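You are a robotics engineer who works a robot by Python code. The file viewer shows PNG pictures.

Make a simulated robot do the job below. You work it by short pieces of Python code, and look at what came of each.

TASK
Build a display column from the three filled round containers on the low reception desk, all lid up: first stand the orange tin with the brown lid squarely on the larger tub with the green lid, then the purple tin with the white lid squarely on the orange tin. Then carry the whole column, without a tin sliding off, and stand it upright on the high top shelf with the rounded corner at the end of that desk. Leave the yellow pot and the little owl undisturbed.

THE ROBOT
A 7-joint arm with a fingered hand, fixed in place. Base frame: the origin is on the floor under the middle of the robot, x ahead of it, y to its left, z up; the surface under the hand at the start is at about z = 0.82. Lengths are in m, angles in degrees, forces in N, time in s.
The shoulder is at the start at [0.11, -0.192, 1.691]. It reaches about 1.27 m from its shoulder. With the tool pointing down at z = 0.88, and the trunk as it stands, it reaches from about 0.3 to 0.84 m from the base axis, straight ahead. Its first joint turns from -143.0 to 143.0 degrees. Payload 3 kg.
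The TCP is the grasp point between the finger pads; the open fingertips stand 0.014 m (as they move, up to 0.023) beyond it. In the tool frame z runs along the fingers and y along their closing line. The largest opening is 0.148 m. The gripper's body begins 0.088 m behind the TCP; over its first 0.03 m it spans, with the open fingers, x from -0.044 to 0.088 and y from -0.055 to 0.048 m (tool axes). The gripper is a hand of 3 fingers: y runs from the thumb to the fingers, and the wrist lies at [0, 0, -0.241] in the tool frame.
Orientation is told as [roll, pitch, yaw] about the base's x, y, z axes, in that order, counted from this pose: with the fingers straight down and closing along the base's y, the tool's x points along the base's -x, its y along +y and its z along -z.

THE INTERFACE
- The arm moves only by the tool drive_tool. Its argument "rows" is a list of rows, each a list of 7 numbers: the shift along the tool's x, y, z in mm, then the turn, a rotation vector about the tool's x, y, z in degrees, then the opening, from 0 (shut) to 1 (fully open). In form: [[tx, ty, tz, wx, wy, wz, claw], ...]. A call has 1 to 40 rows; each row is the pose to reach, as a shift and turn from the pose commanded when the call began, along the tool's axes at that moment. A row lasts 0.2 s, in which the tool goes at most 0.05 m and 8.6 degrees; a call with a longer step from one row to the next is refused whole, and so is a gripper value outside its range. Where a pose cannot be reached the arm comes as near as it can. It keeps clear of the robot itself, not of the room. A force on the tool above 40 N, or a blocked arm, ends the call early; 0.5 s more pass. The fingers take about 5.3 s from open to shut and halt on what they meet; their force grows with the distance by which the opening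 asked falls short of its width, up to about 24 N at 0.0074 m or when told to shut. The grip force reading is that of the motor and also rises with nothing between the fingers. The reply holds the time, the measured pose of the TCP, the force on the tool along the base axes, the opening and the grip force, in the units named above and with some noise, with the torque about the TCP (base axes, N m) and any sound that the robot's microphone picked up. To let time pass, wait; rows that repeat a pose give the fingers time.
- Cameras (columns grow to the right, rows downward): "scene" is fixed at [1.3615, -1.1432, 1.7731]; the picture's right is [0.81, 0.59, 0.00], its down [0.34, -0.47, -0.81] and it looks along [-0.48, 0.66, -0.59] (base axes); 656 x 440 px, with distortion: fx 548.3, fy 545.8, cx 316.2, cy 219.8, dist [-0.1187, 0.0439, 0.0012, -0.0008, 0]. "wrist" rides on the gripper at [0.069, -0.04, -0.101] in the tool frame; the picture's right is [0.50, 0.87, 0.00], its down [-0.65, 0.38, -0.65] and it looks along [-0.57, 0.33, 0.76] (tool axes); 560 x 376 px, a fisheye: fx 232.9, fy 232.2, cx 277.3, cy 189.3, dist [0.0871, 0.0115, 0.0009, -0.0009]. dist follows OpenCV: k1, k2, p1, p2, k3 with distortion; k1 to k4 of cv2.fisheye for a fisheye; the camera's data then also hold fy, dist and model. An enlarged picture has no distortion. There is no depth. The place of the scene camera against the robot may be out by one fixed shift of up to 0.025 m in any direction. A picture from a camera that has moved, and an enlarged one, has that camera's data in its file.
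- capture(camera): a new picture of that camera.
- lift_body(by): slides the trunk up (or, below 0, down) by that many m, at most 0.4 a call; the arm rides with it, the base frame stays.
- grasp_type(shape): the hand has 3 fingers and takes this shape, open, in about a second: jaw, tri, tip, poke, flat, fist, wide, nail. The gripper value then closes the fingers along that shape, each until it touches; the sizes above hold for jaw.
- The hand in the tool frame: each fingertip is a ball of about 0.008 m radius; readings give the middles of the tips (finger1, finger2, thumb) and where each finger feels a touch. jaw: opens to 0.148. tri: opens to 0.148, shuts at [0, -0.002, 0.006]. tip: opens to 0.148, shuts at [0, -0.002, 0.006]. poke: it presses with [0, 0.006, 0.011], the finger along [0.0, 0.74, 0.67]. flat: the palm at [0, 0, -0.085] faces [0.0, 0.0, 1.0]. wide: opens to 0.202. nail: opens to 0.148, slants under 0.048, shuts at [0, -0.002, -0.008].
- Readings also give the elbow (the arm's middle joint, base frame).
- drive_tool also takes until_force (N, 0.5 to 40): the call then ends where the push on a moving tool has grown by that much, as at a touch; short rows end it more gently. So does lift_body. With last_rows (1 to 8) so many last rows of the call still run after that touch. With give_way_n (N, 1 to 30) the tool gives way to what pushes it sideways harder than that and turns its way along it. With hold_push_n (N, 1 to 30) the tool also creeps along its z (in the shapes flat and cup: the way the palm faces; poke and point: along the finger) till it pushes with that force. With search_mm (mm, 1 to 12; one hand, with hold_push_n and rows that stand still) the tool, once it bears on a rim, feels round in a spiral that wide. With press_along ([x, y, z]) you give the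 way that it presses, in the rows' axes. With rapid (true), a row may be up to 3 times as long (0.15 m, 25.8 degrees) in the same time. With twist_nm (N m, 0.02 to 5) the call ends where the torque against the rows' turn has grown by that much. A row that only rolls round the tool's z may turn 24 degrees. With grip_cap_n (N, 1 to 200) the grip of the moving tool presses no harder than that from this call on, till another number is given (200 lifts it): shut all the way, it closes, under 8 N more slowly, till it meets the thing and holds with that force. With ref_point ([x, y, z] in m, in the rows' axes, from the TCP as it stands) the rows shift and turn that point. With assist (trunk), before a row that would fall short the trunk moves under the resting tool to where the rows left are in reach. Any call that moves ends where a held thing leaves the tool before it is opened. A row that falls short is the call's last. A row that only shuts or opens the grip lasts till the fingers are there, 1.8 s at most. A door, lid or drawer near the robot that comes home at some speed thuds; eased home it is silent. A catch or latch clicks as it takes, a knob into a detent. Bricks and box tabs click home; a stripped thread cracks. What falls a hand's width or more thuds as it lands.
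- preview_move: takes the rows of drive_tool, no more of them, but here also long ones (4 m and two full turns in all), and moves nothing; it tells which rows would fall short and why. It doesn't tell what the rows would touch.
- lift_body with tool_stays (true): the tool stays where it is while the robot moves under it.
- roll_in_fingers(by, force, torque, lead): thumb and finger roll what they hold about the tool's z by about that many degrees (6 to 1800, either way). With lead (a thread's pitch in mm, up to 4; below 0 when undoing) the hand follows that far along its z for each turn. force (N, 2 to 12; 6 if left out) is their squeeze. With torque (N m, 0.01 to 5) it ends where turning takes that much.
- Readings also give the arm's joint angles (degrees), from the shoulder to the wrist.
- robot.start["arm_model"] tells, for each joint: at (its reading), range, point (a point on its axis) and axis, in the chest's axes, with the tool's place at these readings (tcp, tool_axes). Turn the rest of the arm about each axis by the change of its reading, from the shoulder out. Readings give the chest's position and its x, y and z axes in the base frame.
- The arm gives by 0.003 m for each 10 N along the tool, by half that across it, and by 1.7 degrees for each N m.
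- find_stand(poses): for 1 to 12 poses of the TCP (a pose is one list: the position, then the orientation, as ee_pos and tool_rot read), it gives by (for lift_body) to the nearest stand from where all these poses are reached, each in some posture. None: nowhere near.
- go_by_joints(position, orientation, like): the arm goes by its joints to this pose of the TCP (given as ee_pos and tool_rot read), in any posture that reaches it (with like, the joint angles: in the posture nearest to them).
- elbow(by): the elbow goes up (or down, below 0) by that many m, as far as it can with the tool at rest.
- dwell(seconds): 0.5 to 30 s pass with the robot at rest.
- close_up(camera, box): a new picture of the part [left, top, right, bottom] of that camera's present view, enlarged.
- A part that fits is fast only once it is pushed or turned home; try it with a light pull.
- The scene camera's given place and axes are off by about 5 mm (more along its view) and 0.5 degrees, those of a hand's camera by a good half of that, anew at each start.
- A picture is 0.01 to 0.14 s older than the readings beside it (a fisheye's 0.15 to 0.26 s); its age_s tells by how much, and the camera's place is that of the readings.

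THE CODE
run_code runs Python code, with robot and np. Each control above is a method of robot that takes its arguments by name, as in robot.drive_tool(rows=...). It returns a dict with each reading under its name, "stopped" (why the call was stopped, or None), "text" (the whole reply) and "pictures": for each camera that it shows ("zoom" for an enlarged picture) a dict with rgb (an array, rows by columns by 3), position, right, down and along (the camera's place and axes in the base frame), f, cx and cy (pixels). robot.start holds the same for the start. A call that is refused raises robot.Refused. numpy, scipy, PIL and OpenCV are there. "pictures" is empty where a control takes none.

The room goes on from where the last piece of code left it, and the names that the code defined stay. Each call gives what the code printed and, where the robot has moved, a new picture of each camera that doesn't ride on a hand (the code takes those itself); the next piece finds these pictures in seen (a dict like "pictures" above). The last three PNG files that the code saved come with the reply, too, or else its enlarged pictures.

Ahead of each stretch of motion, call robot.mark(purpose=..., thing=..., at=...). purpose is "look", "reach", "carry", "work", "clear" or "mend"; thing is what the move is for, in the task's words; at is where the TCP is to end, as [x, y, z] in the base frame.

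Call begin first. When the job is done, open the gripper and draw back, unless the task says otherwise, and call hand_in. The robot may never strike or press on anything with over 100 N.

Request:
begin()

```text
The code runs in /workdir/runs/start0.
time_s: 0.0
ee_pos: [0.8902, -0.1662, 1.2311]
tool_rot: [0.2, 0.2, -0.2]
contact_force: [-0.7, -0.4, -0.1]
torque: [-0.01, -0.01, 0.02]
finger_gap: 0.1477
grip_force: 0.1
shape: jaw
fingertips: [[0.0706, 0.0415, 0.0062], [-0.0711, 0.041, 0.0056], [-0.0003, -0.0821, 0.0058]]
joint angles: [40.3, 33.1, -28.5, 0.2, 7.9, -31.9, -72.8]
elbow: [0.6378, -0.2424, 1.5627]
trunk travel left (down, up): [-0.809, 0.081]
chest position: [0.0041, -0.002, 1.6066]
chest axes: [[1.0, -0.0002, -0.0023], [0.0002, 1.0, 0.0016], [0.0023, -0.0016, 1.0]]
at 0 s; pictures: scene
```

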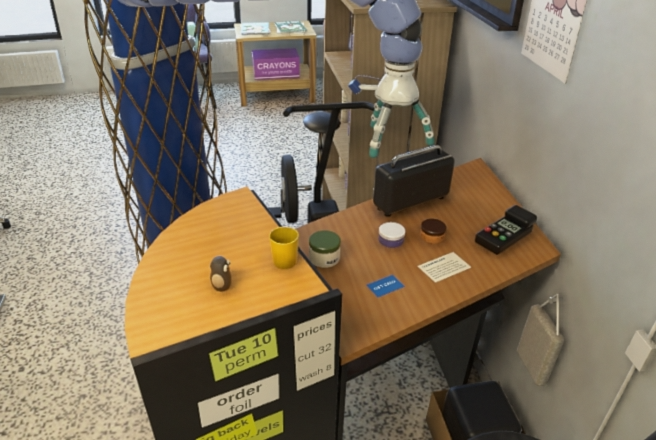

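```python
import cv2, json
from PIL import Image
print({k:(v if k!='pictures' else list(v)) for k,v in robot.start.items()})
sc=robot.start['pictures']['scene']; print({k:v for k,v in sc.items() if k!='rgb'})
w=robot.capture(camera='wrist'); print({k:v for k,v in w['pictures']['wrist'].items() if k!='rgb'})
Image.fromarray(w['pictures']['wrist']['rgb']).resize((1120,752),Image.LANCZOS).save('w0.png')
z=robot.close_up(camera='scene',box=[290,190,470,310]); z1=z['pictures']['zoom']; print({k:v for k,v in z1.items() if k!='rgb'}, z1['rgb'].shape)
Image.fromarray(z1['rgb']).save('z1.png')
z=robot.close_up(camera='scene',box=[110,170,380,370]); z2=z['pictures']['zoom']
Image.fromarray(z2['rgb']).save('z2.png')
```

```text
{'stopped': None, 'text': 'time_s: 0.0\nee_pos: [0.8902, -0.1662, 1.2311]\ntool_rot: [0.2, 0.2, -0.2]\ncontact_force: [-0.7, -0.4, -0.1]\ntorque: [-0.01, -0.01, 0.02]\nfinger_gap: 0.1477\ngrip_force: 0.1\nshape: jaw\nfingertips: [[0.0706, 0.0415, 0.0062], [-0.0711, 0.041, 0.0056], [-0.0003, -0.0821, 0.0058]]\njoint angles: [40.3, 33.1, -28.5, 0.2, 7.9, -31.9, -72.8]\nelbow: [0.6378, -0.2424, 1.5627]\ntrunk travel left (down, up): [-0.809, 0.081]\nchest position: [0.0041, -0.002, 1.6066]\nchest axes: [[1.0, -0.0002, -0.0023], [0.0002, 1.0, 0.0016], [0.0023, -0.0016, 1.0]]', 'time_s': 0.0, 'ee_pos': [0.8902, -0.1662, 1.2311], 'tool_rot': [0.2, 0.2, -0.2], 'contact_force': [-0.7, -0.4, -0.1], 'torque': [-0.01, -0.01, 0.02], 'finger_gap': 0.1477, 'grip_force': 0.1, 'shape': 'jaw', 'fingertips': [[0.0706, 0.0415, 0.0062], [-0.0711, 0.041, 0.0056], [-0.0003, -0.0821, 0.0058]], 'joint angles': [40.3, 33.1, -28.5, 0.2, 7.9, -31.9, -72.8], 'elbow': [0.6378, -0.2424, 1.5627], 'trunk travel left (down, up)': [-0.809, 0.081], 'chest position': [0.0041, -0.002, 1.6066],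 'chest axes': [[1.0, -0.0002, -0.0023], [0.0002, 1.0, 0.0016], [0.0023, -0.0016, 1.0]], 'pictures': ['scene', 'wrist'], 'arm_model': {'at': [40.3, 33.15, -28.48, 0.18, 7.92, -31.93, -72.83], 'range': [[-141.0, 141.0], [-24.0, 37.0], [-36.0, 36.0], [-17.0, 37.0], [-164.0, 164.0], [-39.0, 39.0], [-172.0, 172.0]], 'point': [[0.1061, -0.1894, 0.0856], [0.1953, -0.2649, -0.0976], [0.3322, -0.3313, -0.0727], [0.635, -0.2383, -0.0422], [0.7106, -0.215, -0.0339], [0.8838, -0.1619, -0.1291], [0.884, -0.162, -0.1891]], 'axis': [[0.0023, -0.0016, -1.0], [-1.9402, -2.2881, -0.0009], [0.2549, -0.2154, -1.972], [1.1113, -3.8017, 0.5588], [0.9504, 0.2931, 0.1038], [0.8832, -2.867, 0.008], [0.0036, -0.0017, -1.0]], 'slides': [False, False, False, False, False, False, False], 'tcp': [0.8847, -0.1623, -0.3698], 'tool_axes': [[-1.0, 0.0009, -0.0037], [0.0009, 1.0, -0.0017], [0.0036, -0.0017, -1.0]]}}
{'position': array([ 1.3615, -1.1432,  1.7731]), 'right': array([0.8081, 0.589 , 0.    ]), 'down': array([ 0.3448, -0.473 , -0.8108]), 'along': array([-0.4776,  0.6552, -0.5854]), 'f': 548.3, 'cx': 316.2, 'cy': 219.8, 'fy': 545.8, 'dist': array([-0.1187,  0.0439,  0.0012, -0.0008,  0.    ]), 'model': 'radial', 'age_s': 0.128}
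{'position': array([ 0.8218, -0.206 ,  1.3333]), 'right': array([-0.4977,  0.8674,  0.0011]), 'down': array([0.6572, 0.3762, 0.6531]), 'along': array([ 0.566 ,  0.3257, -0.7573]), 'f': 232.9, 'cx': 277.3, 'cy': 189.3, 'fy': 232.2, 'dist': array([ 0.0871,  0.0115,  0.0009, -0.0009]), 'model': 'fisheye', 'age_s': 0.192}
{'position': array([ 1.3615, -1.1432,  1.7731]), 'right': array([0.8081, 0.589 , 0.    ]), 'down': array([ 0.3448, -0.473 , -0.8108]), 'along': array([-0.4776,  0.6552, -0.5854]), 'f': 1975.7, 'cx': 94.4, 'cy': 111.2, 'age_s': 0.128} (444, 656, 3)
at 0 s; pictures: w0.png, z1.png, z2.png
```

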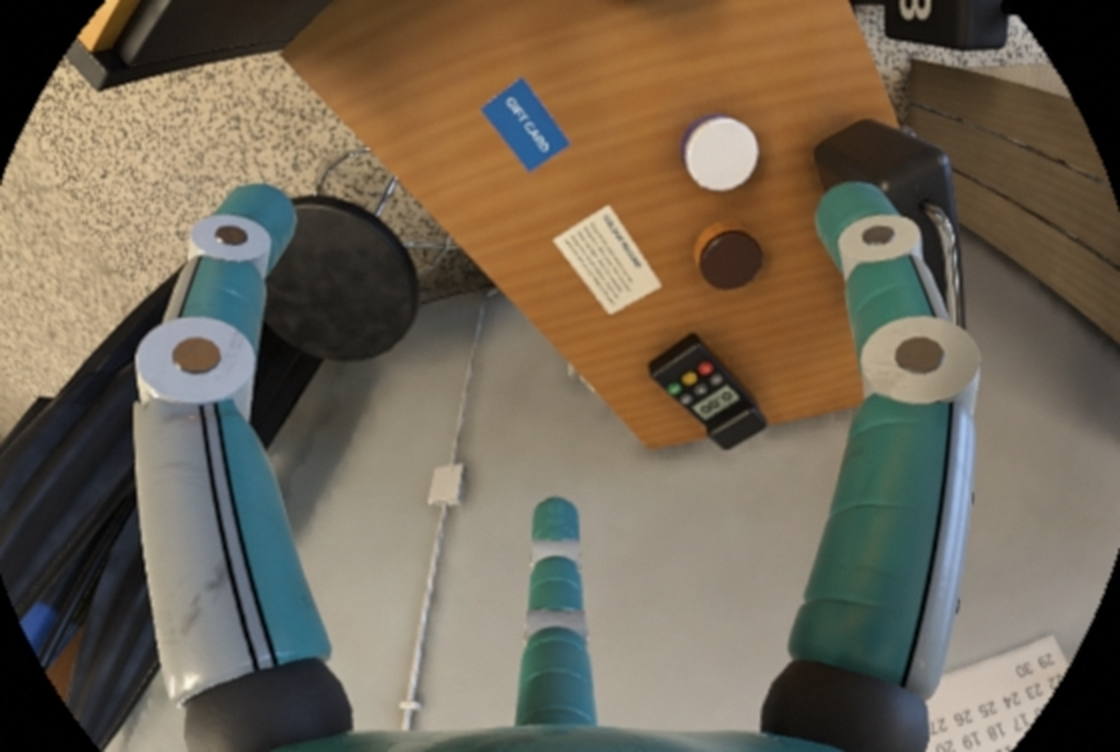

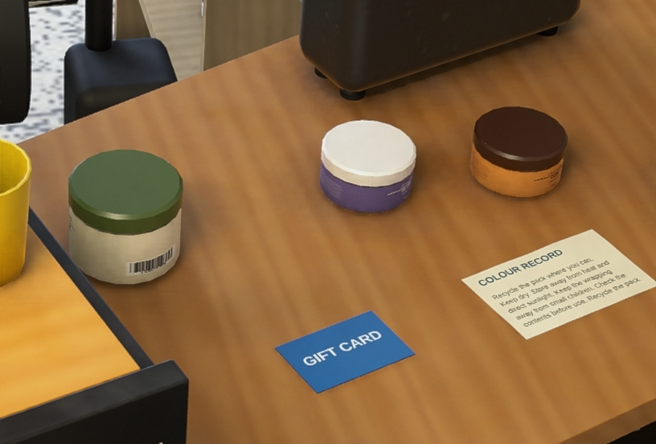

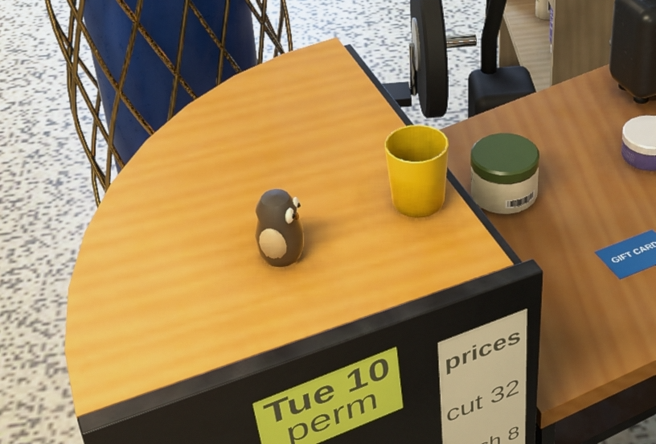

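```python
W0=w['pictures']['wrist']
def Rm(c): return np.array([c['right'],c['down'],c['along']],float)
def Kof(c): return np.array([[c['f'],0,c['cx']],[0,c.get('fy',c['f']),c['cy']],[0,0,1.]])
def ray(c,uv):
    uv=np.array(uv,float).reshape(-1,1,2)
    if c.get('model')=='fisheye': n=cv2.fisheye.undistortPoints(uv,Kof(c),np.array(c['dist'],float))
    elif 'dist' in c: n=cv2.undistortPoints(uv,Kof(c),np.array(c['dist'],float))
    else: n=cv2.undistortPoints(uv,Kof(c),np.zeros(5))
    n=n.reshape(-1,2); d=np.c_[n,np.ones(len(n))]@Rm(c)
    return (d/np.linalg.norm(d,axis=1,keepdims=True)).squeeze()
def proj(c,P):
    p=(np.array(P,float).reshape(-1,3)-c['position'])@np.linalg.inv(Rm(c))
    if c.get('model')=='fisheye':
        r=np.hypot(p[:,0],p[:,1]); th=np.arctan2(r,p[:,2]); k=c['dist']
        td=th*(1+k[0]*th**2+k[1]*th**4+k[2]*th**6+k[3]*th**8)
        uv=np.c_[c['f']*td*p[:,0]/r+c['cx'],c['fy']*td*p[:,1]/r+c['cy']]
    else:
        uv=cv2.projectPoints(p.reshape(-1,1,3),np.zeros(3),np.zeros(3),Kof(c),np.array(c.get('dist',np.zeros(5)),float))[0]
    return uv.reshape(-1,2).squeeze()
def onz(c,uv,z):
    d=np.atleast_2d(ray(c,uv)); t=(z-c['position'][2])/d[:,2]; return (c['position']+d*t[:,None]).squeeze()
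def tri(obs):
    A=np.zeros((3,3));b=np.zeros(3)
    for c,uv in obs:
        d=ray(c,uv);M=np.eye(3)-np.outer(d,d);A+=M;b+=M@c['position']
    p=np.linalg.solve(A,b)
    return p,[np.linalg.norm(np.cross(p-c['position'],ray(c,uv))) for c,uv in obs]
def zoom(cam,box,name=None):
    c=robot.close_up(camera=cam,box=[int(b) for b in box])['pictures']['zoom']
    if name: Image.fromarray(c['rgb']).save(name)
    return c
np.set_printoptions(precision=4,suppress=True)
wz1=zoom('wrist',[230,25,400,165],'wz1.png'); print(wz1['rgb'].shape,{k:v for k,v in wz1.items() if k!='rgb'})
zs1=zoom('scene',[360,200,480,290],'zs1.png'); print(zs1['rgb'].shape)
zs2=zoom('scene',[295,220,415,300],'zs2.png'); print(zs2['rgb'].shape)
```

```text
(560, 560, 3) {'position': array([ 0.8218, -0.206 ,  1.3333]), 'right': array([-0.4977,  0.8674,  0.0011]), 'down': array([0.6572, 0.3762, 0.6531]), 'along': array([ 0.566 ,  0.3257, -0.7573]), 'f': 632.9, 'cx': 147.9, 'cy': 589.8, 'age_s': 0.192}
(444, 656, 3)
(444, 656, 3)
at 0 s; pictures: wz1.png, zs1.png, zs2.png
```

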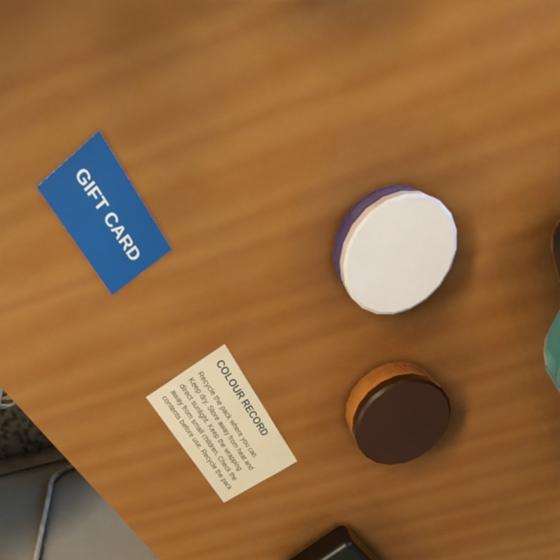

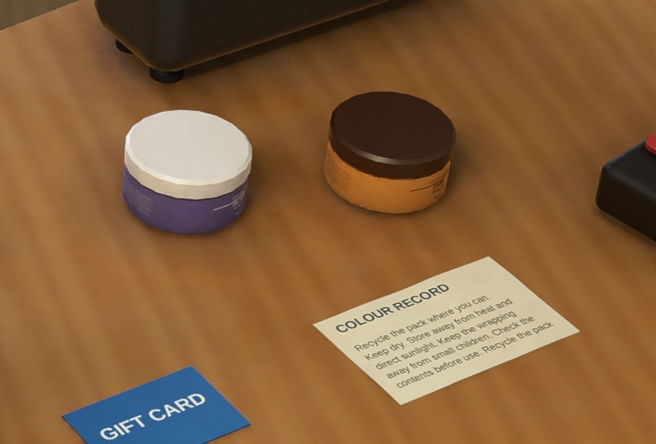

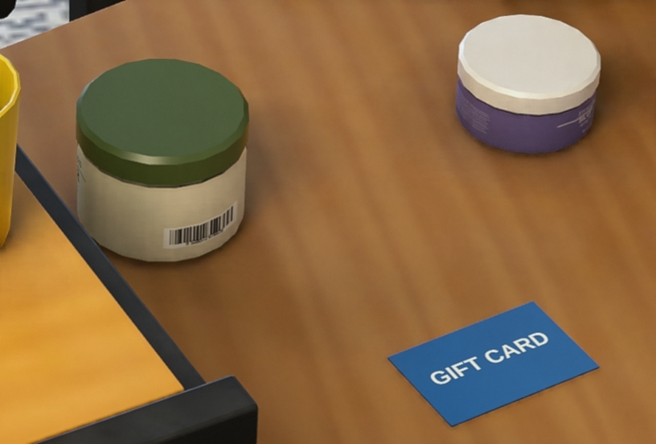

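```python
pairs=[((zs2,(388.5,357.5)),(wz1,(99.5,131))),((zs2,(533,301.5)),(wz1,(171.5,249.5))),((zs2,(599,367.5)),(wz1,(112,294.5))),((zs2,(451,426.5)),(wz1,(37.5,185))),
((zs1,(313,324.5)),(wz1,(224.5,344.5))),((zs1,(489,256.5)),(wz1,(297.5,461))),((zs1,(579.5,331.5)),(wz1,(224.5,502.5))),((zs1,(401,405)),(wz1,(146,397))),
((zs1,(188.3,145.5)),(wz1,(400,252.5))),((zs1,(393,125)),(wz1,(403,421.5)))]
for p in pairs: print(tri(p))
from scipy.optimize import least_squares
# fingertips in scene
from scipy.spatial.transform import Rotation as Rot
R0=np.diag([-1.,1,-1])
def Rtool(rot): return Rot.from_euler('xyz',rot,degrees=True).as_matrix()@R0
st=robot.start
tips=np.array(st['ee_pos'])+np.array(st['fingertips'])@Rtool(st['tool_rot']).T
zh=zoom('scene',[335,60,485,165])
im=zh['rgb'].copy(); im=cv2.resize(im,None,fx=2,fy=2,interpolation=cv2.INTER_CUBIC)
uv=proj(zh,tips);print(tips,uv)
for u in uv: cv2.circle(im,(int(u[0]*2),int(u[1]*2)),3,(255,0,0),-1)
Image.fromarray(im).save('zh.png')
```

```text
(array([ 0.864 , -0.2191,  0.8158]), [np.float64(0.013662022853831127), np.float64(0.013662022853831139)])
(array([ 0.8997, -0.1429,  0.8178]), [np.float64(0.015098546125353135), np.float64(0.015098546125353168)])
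(array([ 0.9482, -0.1666,  0.82  ]), [np.float64(0.015147140942968736), np.float64(0.015147140942968934)])
(array([ 0.9122, -0.2427,  0.8178]), [np.float64(0.013763877552261355), np.float64(0.013763877552261527)])
(array([ 0.9364, -0.0727,  0.8202]), [np.float64(0.016152706591644268), np.float64(0.016152706591644354)])
(array([0.9886, 0.0386, 0.8245]), [np.float64(0.01699593146662881), np.float64(0.016995931466628863)])
(array([1.0561, 0.006 , 0.8262]), [np.float64(0.016959760770628426), np.float64(0.016959760770628447)])
(array([ 1.0047, -0.1058,  0.8226]), [np.float64(0.015881141377163423), np.float64(0.015881141377163194)])
(array([ 0.8184, -0.011 ,  0.8515]), [np.float64(0.014478461247776648), np.float64(0.0144784612477767)])
(array([0.9071, 0.0705, 0.8619]), [np.float64(0.0160114335643956), np.float64(0.01601143356439562)])
[[ 0.8197 -0.1244  1.2253]
 [ 0.9614 -0.1254  1.2254]
 [ 0.8902 -0.2483  1.225 ]] [[228.6474 266.2719]
 [461.0321 336.1385]
 [226.5066 389.277 ]]
at 0 s; pictures: zh.png
```

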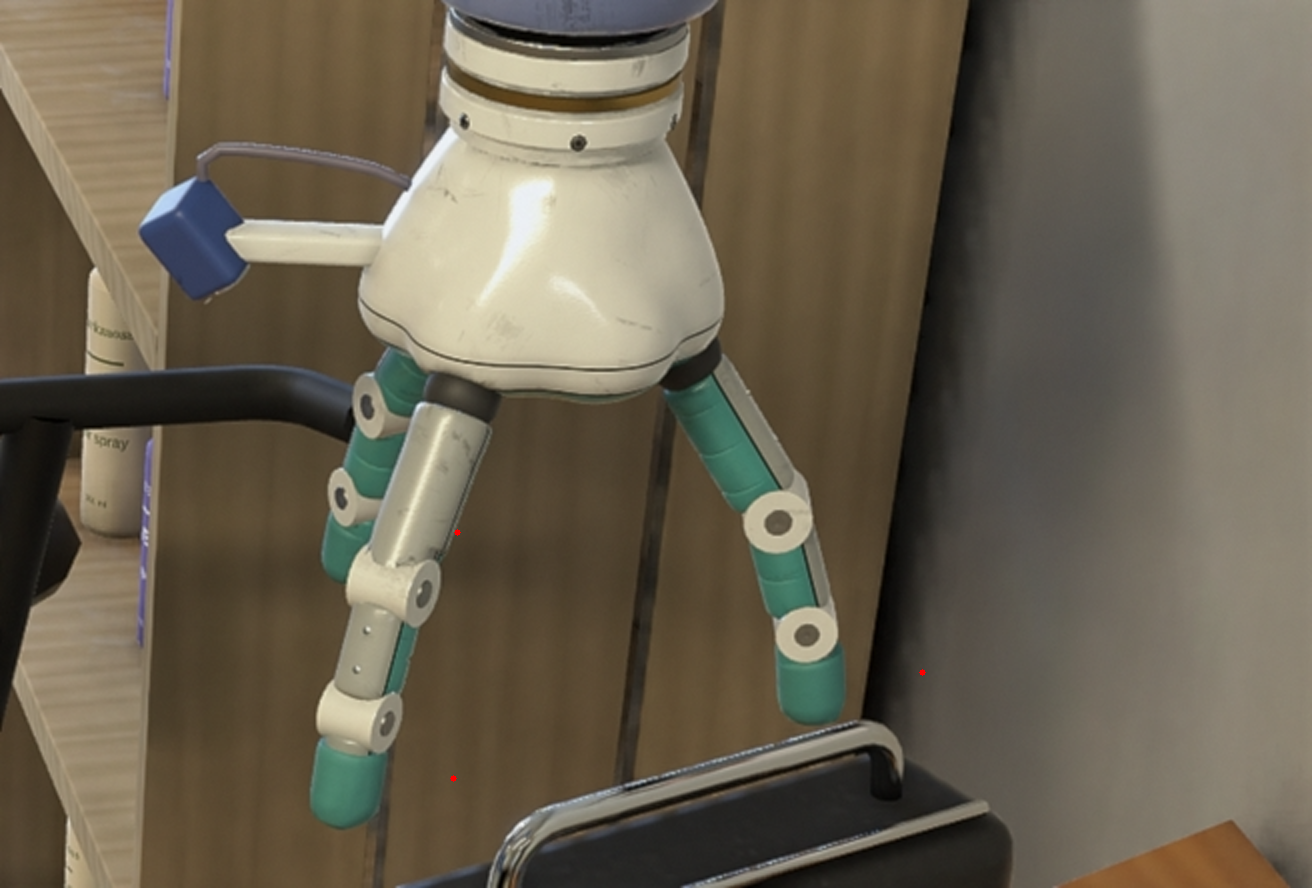

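```python
uvw=proj(W0,tips);print(uvw)
outs=[];wt=[]
for i,u in enumerate(uvw):
    c=zoom('wrist',[u[0]-40,u[1]-40,u[0]+40,u[1]+40]);wt.append(c)
    im=c['rgb'].copy()
    # silhouette of the ball
    d=tips[i]-c['position'];D=np.linalg.norm(d);d/=D
    a=np.cross(d,[0,0,1]);a/=np.linalg.norm(a);b=np.cross(d,a)
    t=np.linspace(0,2*np.pi,40)
    for p in proj(c,tips[i]+0.008*(np.outer(np.cos(t),a)+np.outer(np.sin(t),b))): cv2.circle(im,(int(p[0]),int(p[1])),1,(255,0,0),-1)
    print(im.shape,proj(c,tips[i]),c['f'])
    Image.fromarray(im).save(f'wt{i}.png')
```

```text
[[415.2046 110.2394]
 [277.6478 252.2339]
 [140.5891 109.0963]]
(560, 560, 3) [243.8617 310.6595] 1076.8
(560, 560, 3) [284.3998 268.7545] 1512.4
(560, 560, 3) [320.7218 310.4116] 1075.7
at 0 s; pictures: wt0.png, wt1.png, wt2.png
```

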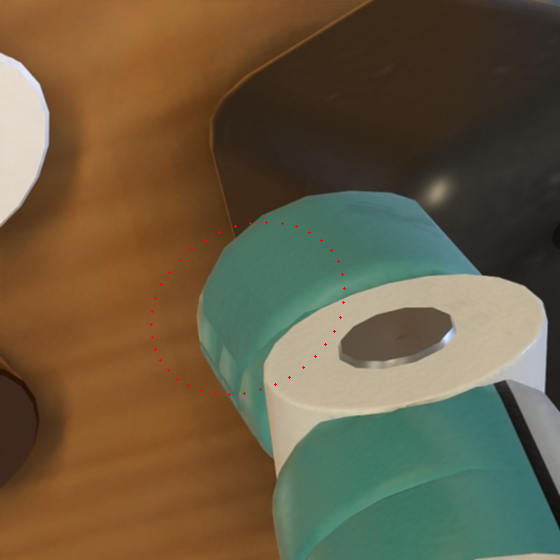

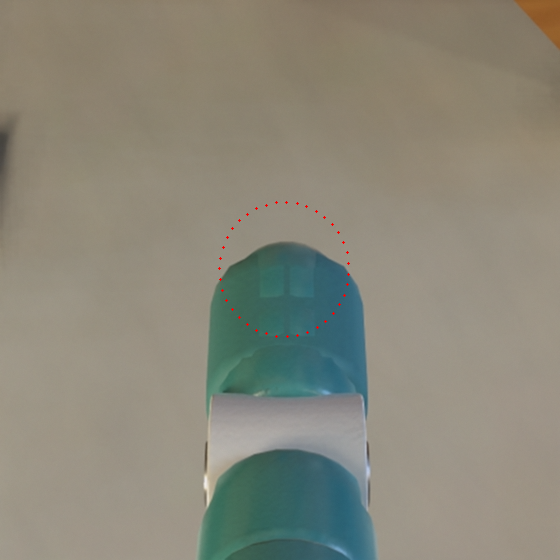

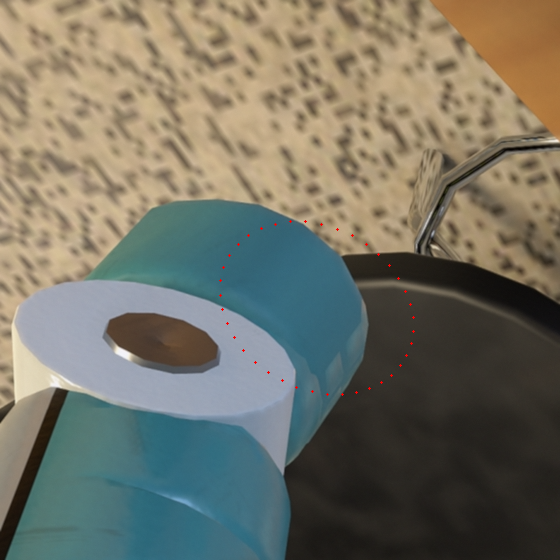

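```python
def tagw(c,r):
    c['kind']='w'; c['Rt']=Rtool(r['tool_rot']); c['pt']=np.array(r['ee_pos']); return c
for c in [W0,wz1]+wt: tagw(c,st)
CAL=np.zeros(12)
def cor(c,cal=None):
    cal=CAL if cal is None else cal
    c2={k:v for k,v in c.items()}
    if c.get('kind')=='w': dp=c['Rt']@cal[6:9]; dR=Rot.from_rotvec(c['Rt']@cal[9:12]).as_matrix()
    else: dp=cal[0:3]; dR=Rot.from_rotvec(cal[3:6]).as_matrix()
    c2['position']=c['position']+dp
    for k in('right','down','along'): c2[k]=dR@c[k]
    return c2
FD=[np.array([np.cos(a),np.sin(a),0]) for a in np.radians([30,150,270])]
def pin(f,side,r,wd,z): return FD[f]*r+side*wd*np.cross([0,0,1],FD[f])+np.array([0,0,z])
P0=np.array(st['ee_pos']);RT0=Rtool(st['tool_rot'])
def side_of(c,f,P,R):
    v=R.T@(c['position']-P); return np.sign(v@np.cross([0,0,1],FD[f]))
pinobs=[(zh,0,0,(341/2,498/2)),(zh,1,0,(806/2,635/2)),(zh,2,0,(387/2,722/2)),(zh,0,1,(367/2,405/2)),(zh,1,1,(777/2,522/2)),(zh,2,1,(423/2,593/2)),
(wt[0],0,0,(397,335)),(wt[2],2,0,(162,338)),(W0,0,1,(919/2-.25,354/2-.25)),(W0,2,1,(196/2-.25,354/2-.25))]
def res(x):
    cal=x[:12];g=x[12:18];zt=x[18];pts=x[19:].reshape(-1,2)
    r=list(cal[:3]/0.015)+list(cal[3:6]/np.radians(.4))+list(cal[6:9]/0.0022)+list(cal[9:12]/np.radians(.25))+[(zt-.82)/.005]
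    for c,f,j,uv in pinobs:
        p=P0+RT0@pin(f,side_of(c,f,P0,RT0),*g[3*j:3*j+3])
        D=np.linalg.norm(p-c['position'])
        r+=list((proj(cor(c,cal),p)-uv)/c['f']*D/0.0005)
    for pr,p in zip(pairs[:8],pts):
        for c,uv in pr: r+=list((proj(cor(c,cal),[*p,zt])-uv)/1.0)
    return np.array(r)
x0=np.r_[np.zeros(12),.085,.01,-.015,.075,.012,-.045,.82,np.array([onz(*p[1],.82)[:2] for p in pairs[:8]]).ravel()]
s=least_squares(res,x0,x_scale=0.001);print(s.cost,s.x[:3],np.degrees(s.x[3:6]),s.x[6:9],np.degrees(s.x[9:12]),s.x[12:19]);print(s.fun.round(1))
print(np.sqrt(np.diag(np.linalg.inv(s.jac.T@s.jac)))[:23])
CAL=s.x[:12].copy();ZT=s.x[18];cp=s.x[19:].reshape(-1,2);print(cp,[np.linalg.norm(cp[i]-cp[(i+1)%4]) for i in range(4)])
zg=zoom('scene',[270,213,380,287],'zg.png')
```

```text
9.679093902016863 [ 0.0267 -0.0131  0.008 ] [ 0.8789  0.051  -0.3282] [-0.0024  0.0017  0.0009] [-0.0102  0.0247  0.0577] [ 0.0785  0.0083 -0.0228  0.0665  0.0092 -0.0549  0.8243]
[ 1.8 -0.9  0.5  2.2  0.1 -0.8 -1.1  0.8  0.4 -0.   0.1  0.2  0.9 -0.
 -1.   0.2  0.1 -0.1  0.4  0.2  0.3 -0.3  0.4  0.2 -0.1  0.2 -0.1  0.7
  0.  -0.3  0.3 -1.1 -0.1 -0.3  0.3  0.3  0.3  0.2  0.4  0.4 -0.3  0.1
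  0.2  0.2 -0.1 -0.5 -0.2 -0.2  0.7  0.3  0.   0.  -0.4  0.  -0.4 -0.3
 -0.1  0.2 -0.5 -0.4 -0.5  0.  -0.2 -0.2 -0. ]
[0.0062 0.0084 0.0055 0.0029 0.003  0.0038 0.0007 0.0006 0.0021 0.0033
 0.0029 0.0026 0.0007 0.0005 0.0021 0.0006 0.0005 0.0021 0.004  0.0013
 0.0015 0.0014 0.0017]
[[ 0.8768 -0.2095]
 [ 0.9127 -0.1327]
 [ 0.9615 -0.156 ]
 [ 0.9249 -0.2329]
 [ 0.9501 -0.0613]
 [ 1.0039  0.0545]
 [ 1.0729  0.022 ]
 [ 1.0193 -0.0938]] [np.float64(0.08480270852426267), np.float64(0.05400832051644794), np.float64(0.08513700175793995), np.float64(0.05353005850439534)]
at 0 s; pictures: zg.png
```

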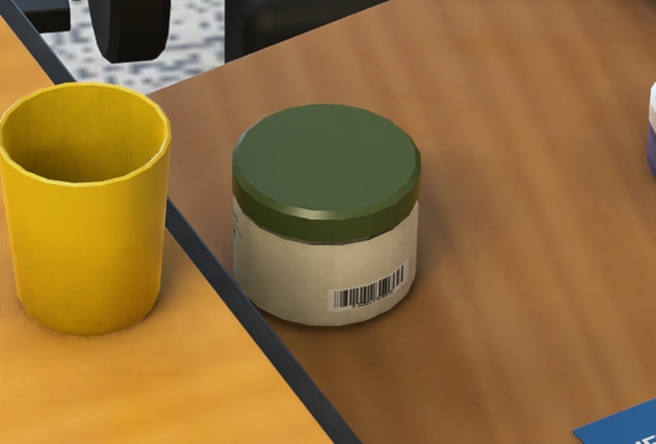

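```python
from scipy.ndimage import map_coordinates,gaussian_filter
from scipy.spatial import ConvexHull
TH=np.linspace(0,2*np.pi,120,endpoint=False)
def circ(x,y,z,r): return np.c_[x+r*np.cos(TH),y+r*np.sin(TH),np.full(len(TH),z)]
def cylpts(x,y,z0,r,h,ch=0.002):
    return np.vstack([circ(x,y,z0,r-0.003),circ(x,y,z0+0.002,r-0.001),circ(x,y,z0+h*.7,r),circ(x,y,z0+h-ch,r),circ(x,y,z0+h,r-ch)])
def hull(c,par):
    uv=proj(c,cylpts(*par));return ConvexHull(uv),uv
def edges(c,par,rng=8,n=90,thr=4):
    H,uv=hull(cor(c),par);poly=uv[H.vertices];poly=np.vstack([poly,poly[:1]])
    L=np.r_[0,np.cumsum(np.linalg.norm(np.diff(poly,axis=0),axis=1))];t=np.linspace(0,L[-1],n,endpoint=False)
    P=np.c_[np.interp(t,L,poly[:,0]),np.interp(t,L,poly[:,1])];T=np.roll(P,-1,0)-np.roll(P,1,0);T/=np.linalg.norm(T,axis=1,keepdims=True);N=np.c_[T[:,1],-T[:,0]]
    im=gaussian_filter(c['rgb'].astype(float),(1,1,0));ss=np.arange(-rng,rng+.01,.25);out=[]
    for p,nn in zip(P,N):
        q=p+ss[:,None]*nn
        if q.min()<1 or q[:,0].max()>im.shape[1]-2 or q[:,1].max()>im.shape[0]-2: continue
        v=np.stack([map_coordinates(im[...,k],[q[:,1],q[:,0]],order=1) for k in range(3)],1)
        g=np.linalg.norm(v[4:]-v[:-4],axis=1);i=np.argmax(g*np.exp(-.5*(ss[2:-2]/rng)**2))
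        if g[i]>thr: out.append(q[i+2])
    return np.array(out)
def sdist(c,par,E):
    H,_=hull(c,par);return (E@H.equations[:,:2].T+H.equations[:,2]).max(1)
def draw(c,pars,Es=(),name=None,sc=2):
    im=cv2.resize(c['rgb'],None,fx=sc,fy=sc,interpolation=cv2.INTER_CUBIC)
    for par in pars:
        H,uv=hull(cor(c),par);cv2.polylines(im,[((uv[H.vertices]+.5)*sc*16-8).astype(np.int32)],True,(0,255,255),1,cv2.LINE_AA,4)
    for E in Es:
        for p in E: cv2.circle(im,(int((p[0]+.5)*sc),int((p[1]+.5)*sc)),1,(255,0,0),-1)
    if name: Image.fromarray(im).save(name)
    return im
def fitcyl(cs,par,free=(0,1,3,4),rngs=(12,6,4)):
    par=np.array(par,float);free=list(free)
    for rng in rngs:
        Es=[edges(c,par,rng) for c in cs]
        def f(x):
            p=par.copy();p[free]=x;return np.concatenate([sdist(cor(c),p,E) for c,E in zip(cs,Es)])
        s=least_squares(f,par[free],x_scale=.001,loss='cauchy',f_scale=1.0);par[free]=s.x
    return par,Es,np.median(np.abs(s.fun))
pp=tri([(cor(c),u) for c,u in pairs[8]]);po=tri([(cor(c),u) for c,u in pairs[9]]);print(pp,po)
pg=onz(cor(zg),(326.5,157),ZT+.066);print(pg)
PU,Ep,e=fitcyl([zs1,wz1],[*pp[0][:2],ZT,.037,pp[0][2]-ZT]);print(PU,e)
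OR,Eo,e=fitcyl([zs1,wz1],[*po[0][:2],ZT,.037,po[0][2]-ZT]);print(OR,e)
GR,Eg,e=fitcyl([zg],[*pg[:2],ZT,.042,.066]);print(GR,e)
draw(zs1,[PU,OR],[Ep[0],Eo[0]],'a.png');draw(wz1,[PU,OR],[Ep[1],Eo[1]],'b.png');draw(zg,[GR],Eg,'c.png');
```

```text
(array([ 0.8326, -0.0035,  0.8632]), [np.float64(0.001249488902871458), np.float64(0.0012494889028715724)]) (array([0.9211, 0.0864, 0.8635]), [np.float64(0.0009606467873624278), np.float64(0.0009606467873625128)])
[ 0.7251 -0.1833  0.8903]
[ 0.8337 -0.0029  0.8243  0.0368  0.0405] 0.24644467092660705
[0.9219 0.0866 0.8243 0.0366 0.0404] 0.2608071369894276
[ 0.725  -0.1833  0.8243  0.0428  0.066 ] 0.2618811589703114
at 0 s; pictures: a.png, b.png, c.png
```

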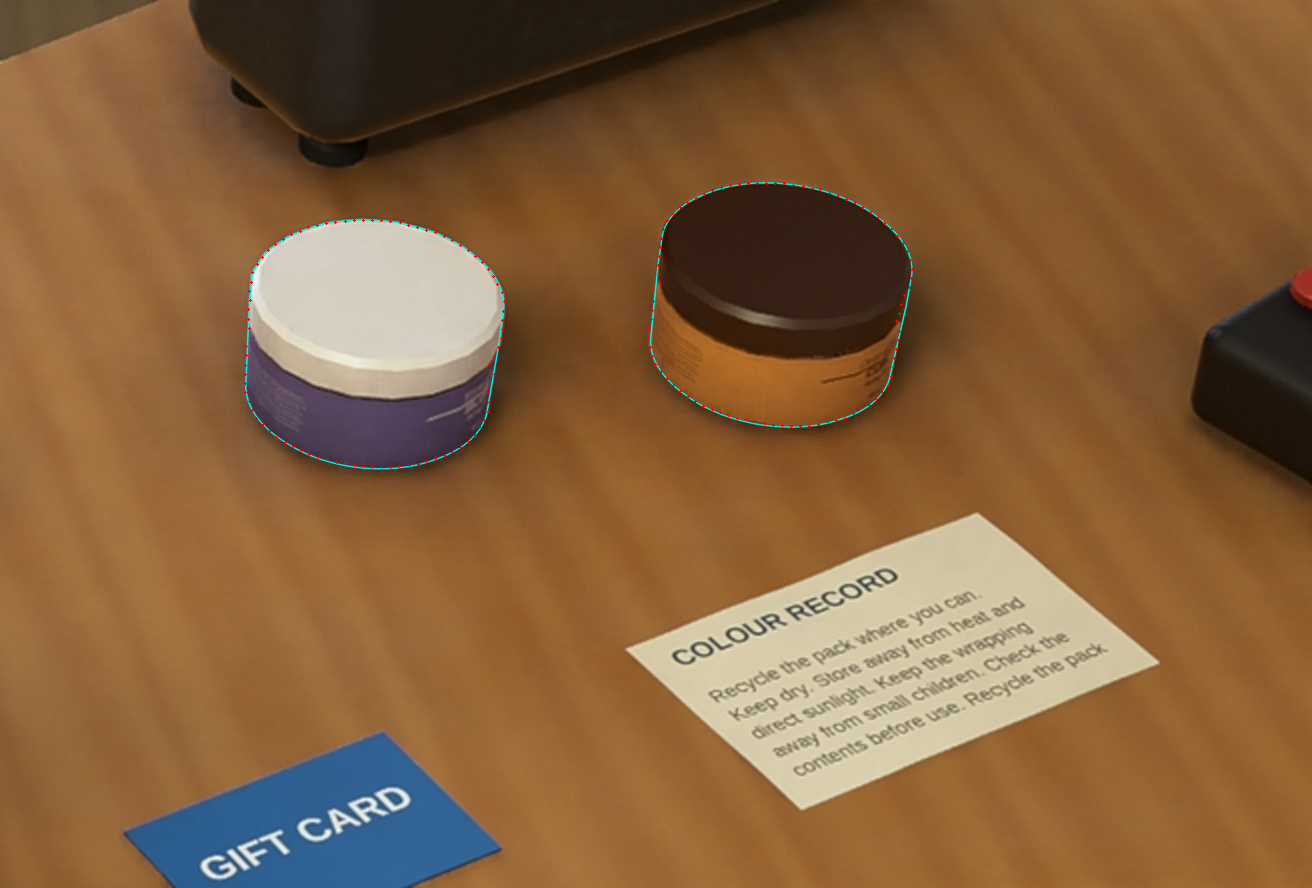

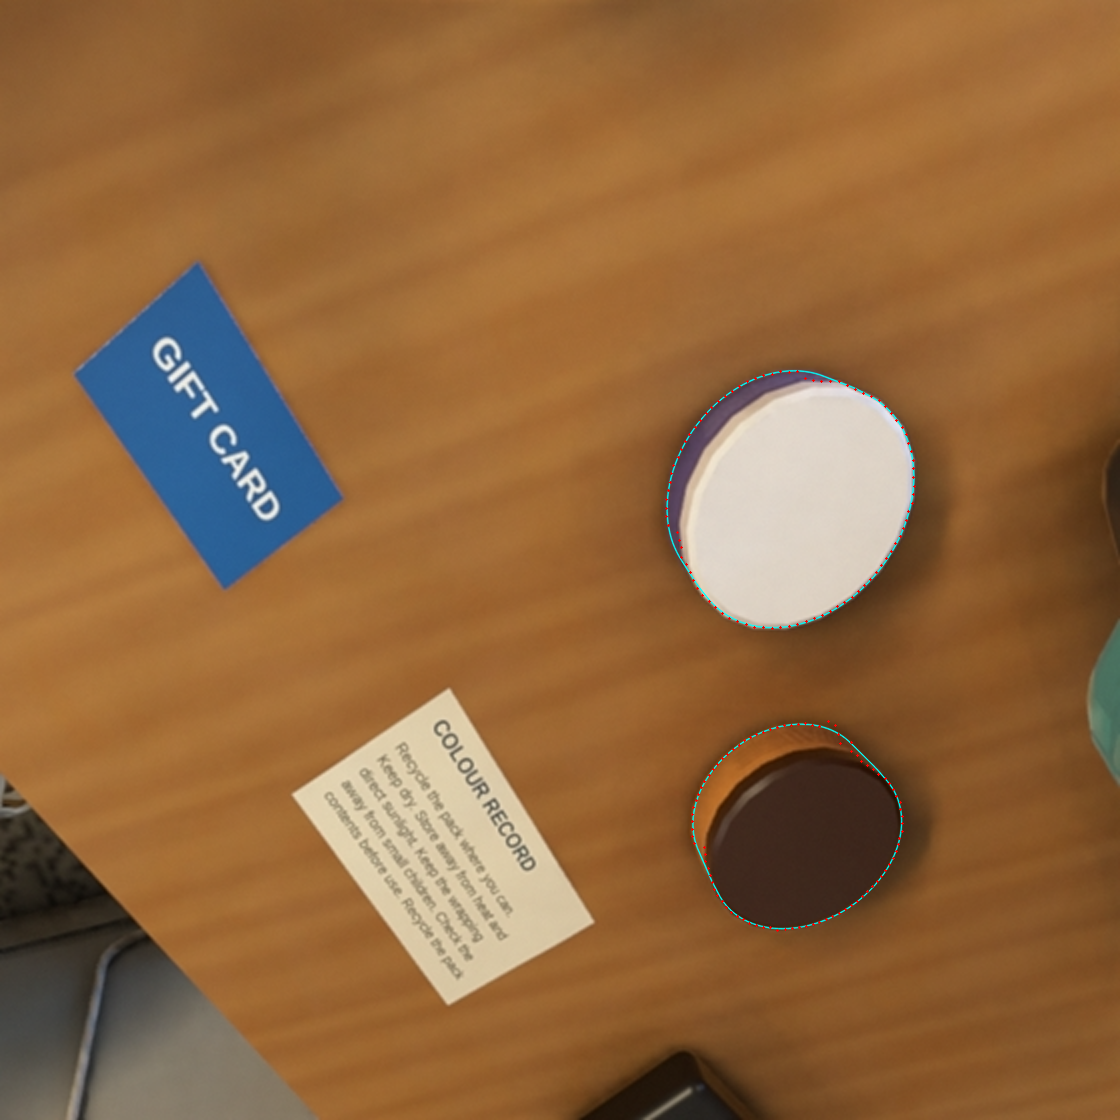

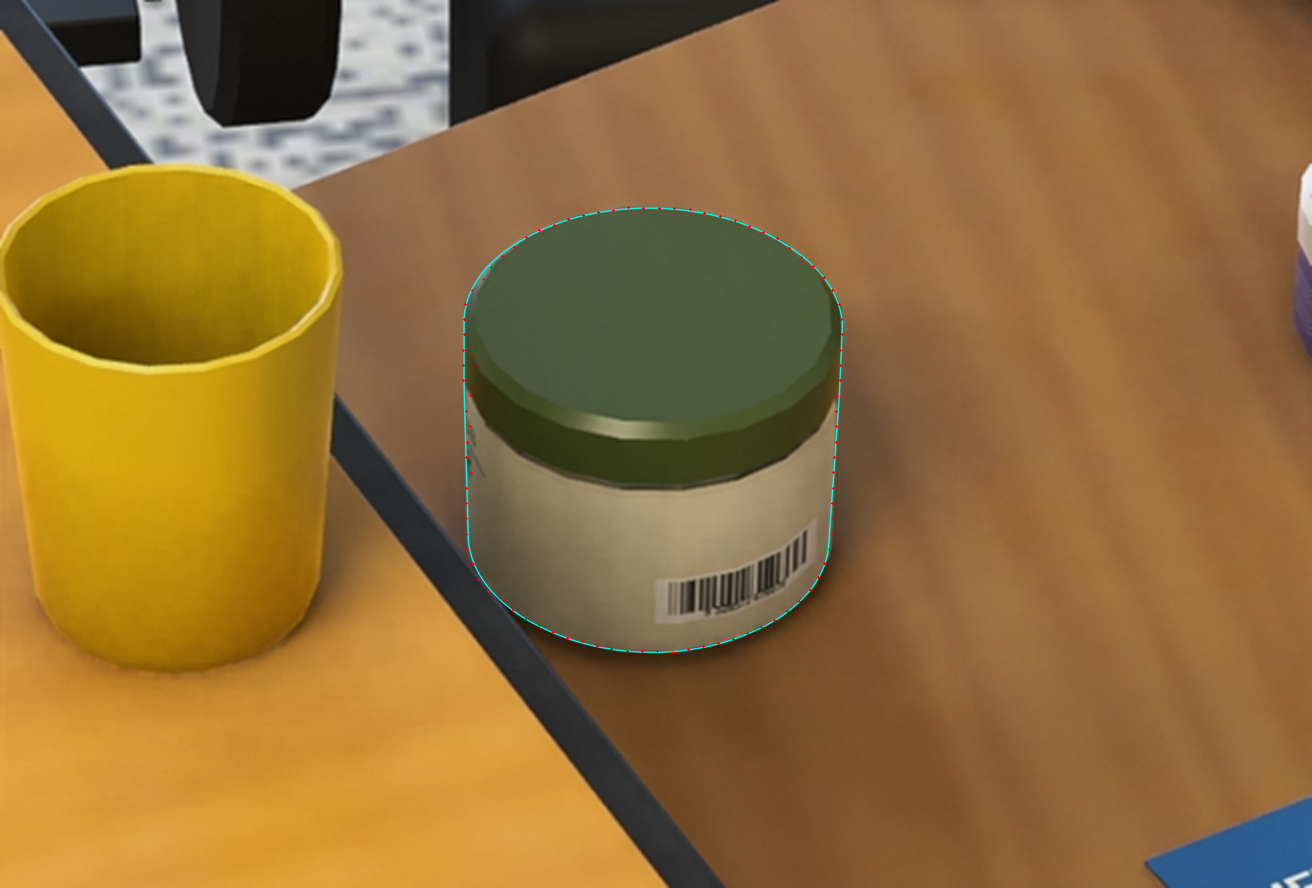

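```python
Image.fromarray(cv2.resize(W0['rgb'][0:80,20:180],None,fx=7,fy=7,interpolation=cv2.INTER_CUBIC)).save('a.png')
zc=zoom('scene',[285,270,405,380],'b.png');zk=zoom('scene',[350,130,500,230],'c.png')
```

```text
at 0 s; pictures: a.png, b.png, c.png
```

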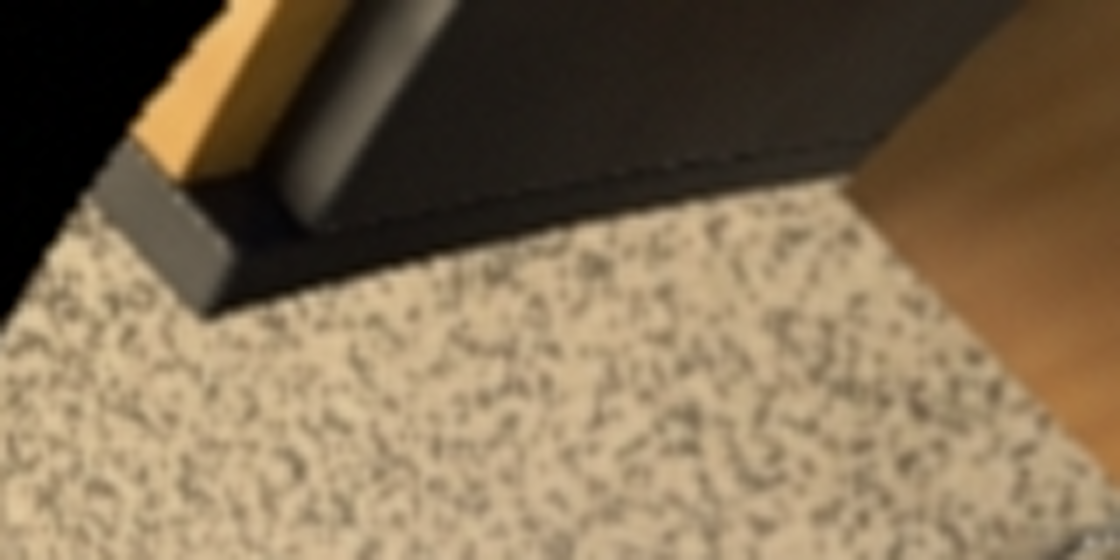

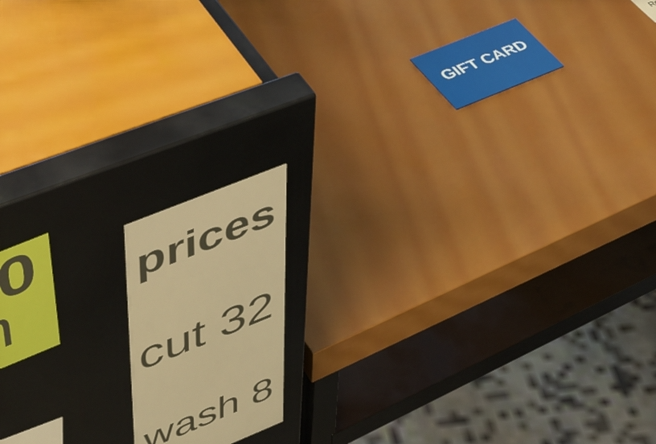

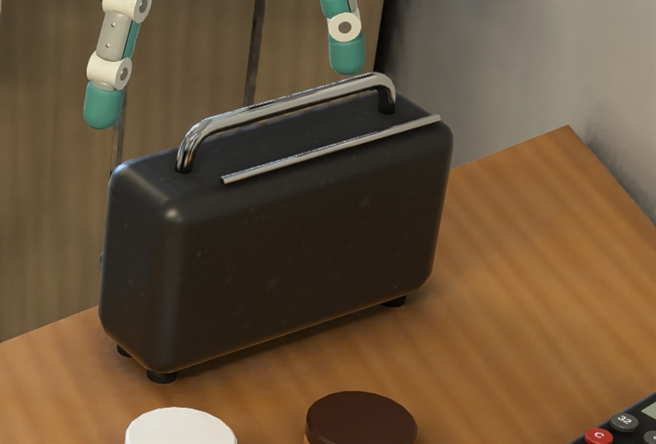

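```python
wp=lambda u,v:(20+(u+.5)/7-.5,(v+.5)/7-.5)
print(tri([(cor(zc),(316,95)),(cor(W0),wp(206,319))]))
print(tri([(cor(zc),(298,73)),(cor(W0),wp(238,252))]))
print(tri([(cor(zc),(263,84)),(cor(W0),wp(182,182))]))
print('desk corner',onz(cor(W0),wp(843,182),ZT),onz(cor(zc),(313,352),ZT))
print('case feet',onz(cor(zk),[(161,378),(393,301),(125,352)],ZT))
print('case low corners',onz(cor(zk),[(168,372),(428,283),(101,328)],ZT+.015))
for z in (.98,1.0,1.02): print('case top',onz(cor(zk),[(174,213),(450,128),(115,170)],z))
print('desk back',onz(cor(zk),[(0,343),(570,125)],ZT))
ZS=tri([(cor(zc),(263,84)),(cor(W0),wp(182,182))])[0][2]
print('shelf',onz(cor(z2),[(337,38),(514,264),(78,417),(66,320),(100,205),(170,122),(250,70)],ZS))
print('pot',onz(cor(z2),(418,198),ZS),'owl',onz(cor(z2),(281,254),ZS))
def topview(c,z,x0,x1,y0,y1,s=1000):
    X,Y=np.meshgrid(np.arange(x0,x1,1/s),np.arange(y1,y0,-1/s))
    uv=proj(cor(c),np.c_[X.ravel(),Y.ravel(),np.full(X.size,z)]).astype(np.float32)
    im=cv2.remap(c['rgb'],uv[:,0].reshape(X.shape),uv[:,1].reshape(X.shape),cv2.INTER_CUBIC)
    for x in np.arange(np.ceil(x0*10)/10,x1,.1):
        u=int((x-x0)*s);cv2.line(im,(u,0),(u,im.shape[0]),(0,255,255),1);cv2.putText(im,f'{x:.1f}',(u+2,12),0,.45,(255,0,0))
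    for y in np.arange(np.ceil(y0*10)/10,y1,.1):
        v=int((y1-y)*s);cv2.line(im,(0,v),(im.shape[1],v),(0,255,255),1);cv2.putText(im,f'{y:.1f}',(2,v-2),0,.45,(255,0,0))
    return im
Image.fromarray(topview(sc,ZS,.4,1.1,-.9,-.2)).save('a.png');Image.fromarray(topview(sc,ZT,.5,1.3,-.45,.45)).save('b.png')
```

```text
(array([ 0.9694, -0.4771,  1.0436]), [np.float64(0.0005313657856938697), np.float64(0.0005313657856940382)])
(array([ 0.9534, -0.4694,  1.0441]), [np.float64(0.0005318047858685821), np.float64(0.0005318047858686338)])
(array([ 0.9439, -0.4859,  1.0436]), [np.float64(0.00015118212727004425), np.float64(0.00015118212726982568)])
desk corner [ 0.9573 -0.4521  0.8243] [ 0.961  -0.4523  0.8243]
case feet [[0.7621 0.1027 0.8243]
 [0.8523 0.2965 0.8243]
 [0.7242 0.1162 0.8243]]
case low corners [[0.7722 0.0925 0.8393]
 [0.8711 0.3125 0.8393]
 [0.7046 0.113  0.8393]]
case top [[0.7741 0.073  0.98  ]
 [0.8737 0.2944 0.98  ]
 [0.7126 0.0997 0.98  ]]
case top [[0.7894 0.0423 1.    ]
 [0.8866 0.2582 1.    ]
 [0.7295 0.0683 1.    ]]
case top [[0.8048 0.0116 1.02  ]
 [0.8994 0.222  1.02  ]
 [0.7464 0.037  1.02  ]]
desk back [[0.6444 0.0719 0.8243]
 [0.8541 0.6427 0.8243]]
shelf [[ 0.5509 -0.2854  1.0436]
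 [ 0.9431 -0.4845  1.0436]
 [ 0.7667 -0.8335  1.0436]
 [ 0.6722 -0.7711  1.0436]
 [ 0.5722 -0.6526  1.0436]
 [ 0.5219 -0.5186  1.0436]
 [ 0.5179 -0.3959  1.0436]]
pot [ 0.8134 -0.462   1.0436] owl [ 0.7623 -0.6004  1.0436]
at 0 s; pictures: a.png, b.png
```

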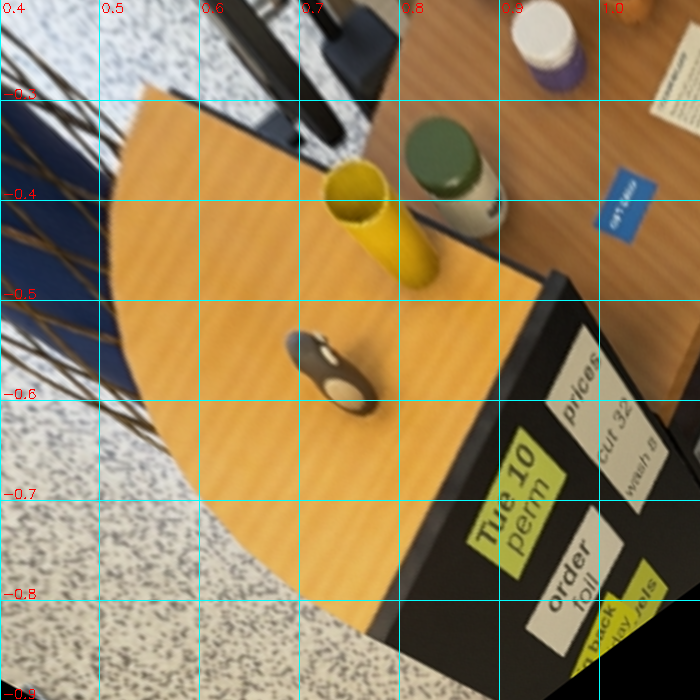

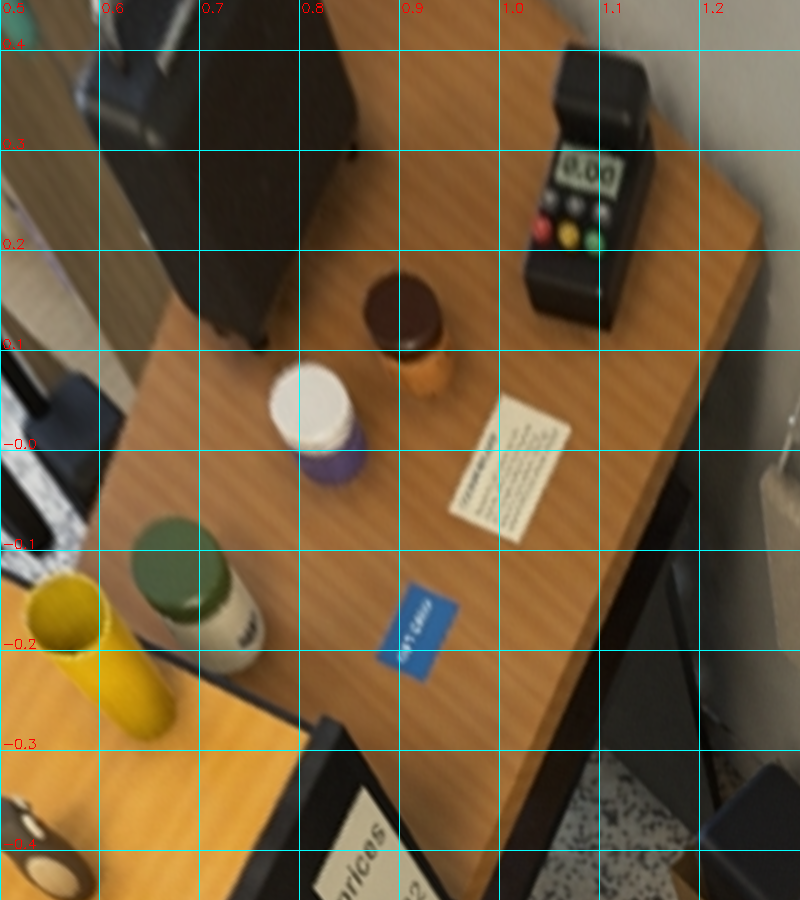

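```python
poses=[[.922,.087,.86,0,0,0],[.922,.087,.96,0,0,0],[.834,-.003,.86,0,0,0],[.725,-.183,.895,0,0,0],[.725,-.183,1.16,0,0,0],[.645,-.46,1.16,0,0,0],[.645,-.46,1.11,0,0,0]]
print(robot.find_stand(poses=poses)['text'])
def rel(r,P,R):
    Rc=Rtool(r['tool_rot']);return [*(Rc.T@(np.array(P)-r['ee_pos'])*1000),*np.degrees(Rot.from_matrix(Rc.T@R).as_rotvec())]
print(robot.preview_move(rows=[rel(st,p[:3],Rtool(p[3:]))+[1] for p in poses])['text'])
for i in range(4):
    r=robot.capture(camera='wrist');print(r.keys() if i==0 else '',r.get('ee_pos'),r.get('tool_rot'),r['pictures']['wrist']['position'],r['pictures']['wrist']['along'])
```

```text
by: None
would fall short: row 1, 2, 3, 5, 6, 7 (row 1: the arm can't take that pose from this posture; short by 0.192 m and 0.0 degrees; the last pose is in reach with the trunk moved by 0.05 m; with assist the robot looks for a place from which the rows are in reach)
fingertips at the last pose, as now bent (base frame): [[0.574, -0.419, 1.105], [0.716, -0.419, 1.106], [0.645, -0.542, 1.106]]
dict_keys(['stopped', 'text', 'taken', 'pictures']) None None [ 0.8218 -0.206   1.3333] [ 0.566   0.3257 -0.7573]
 None None [ 0.8218 -0.206   1.3333] [ 0.566   0.3257 -0.7573]
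 None None [ 0.8218 -0.206   1.3333] [ 0.566   0.3257 -0.7573]
 None None [ 0.8218 -0.206   1.3333] [ 0.566   0.3257 -0.7573]
at 0 s; pictures: scene
```

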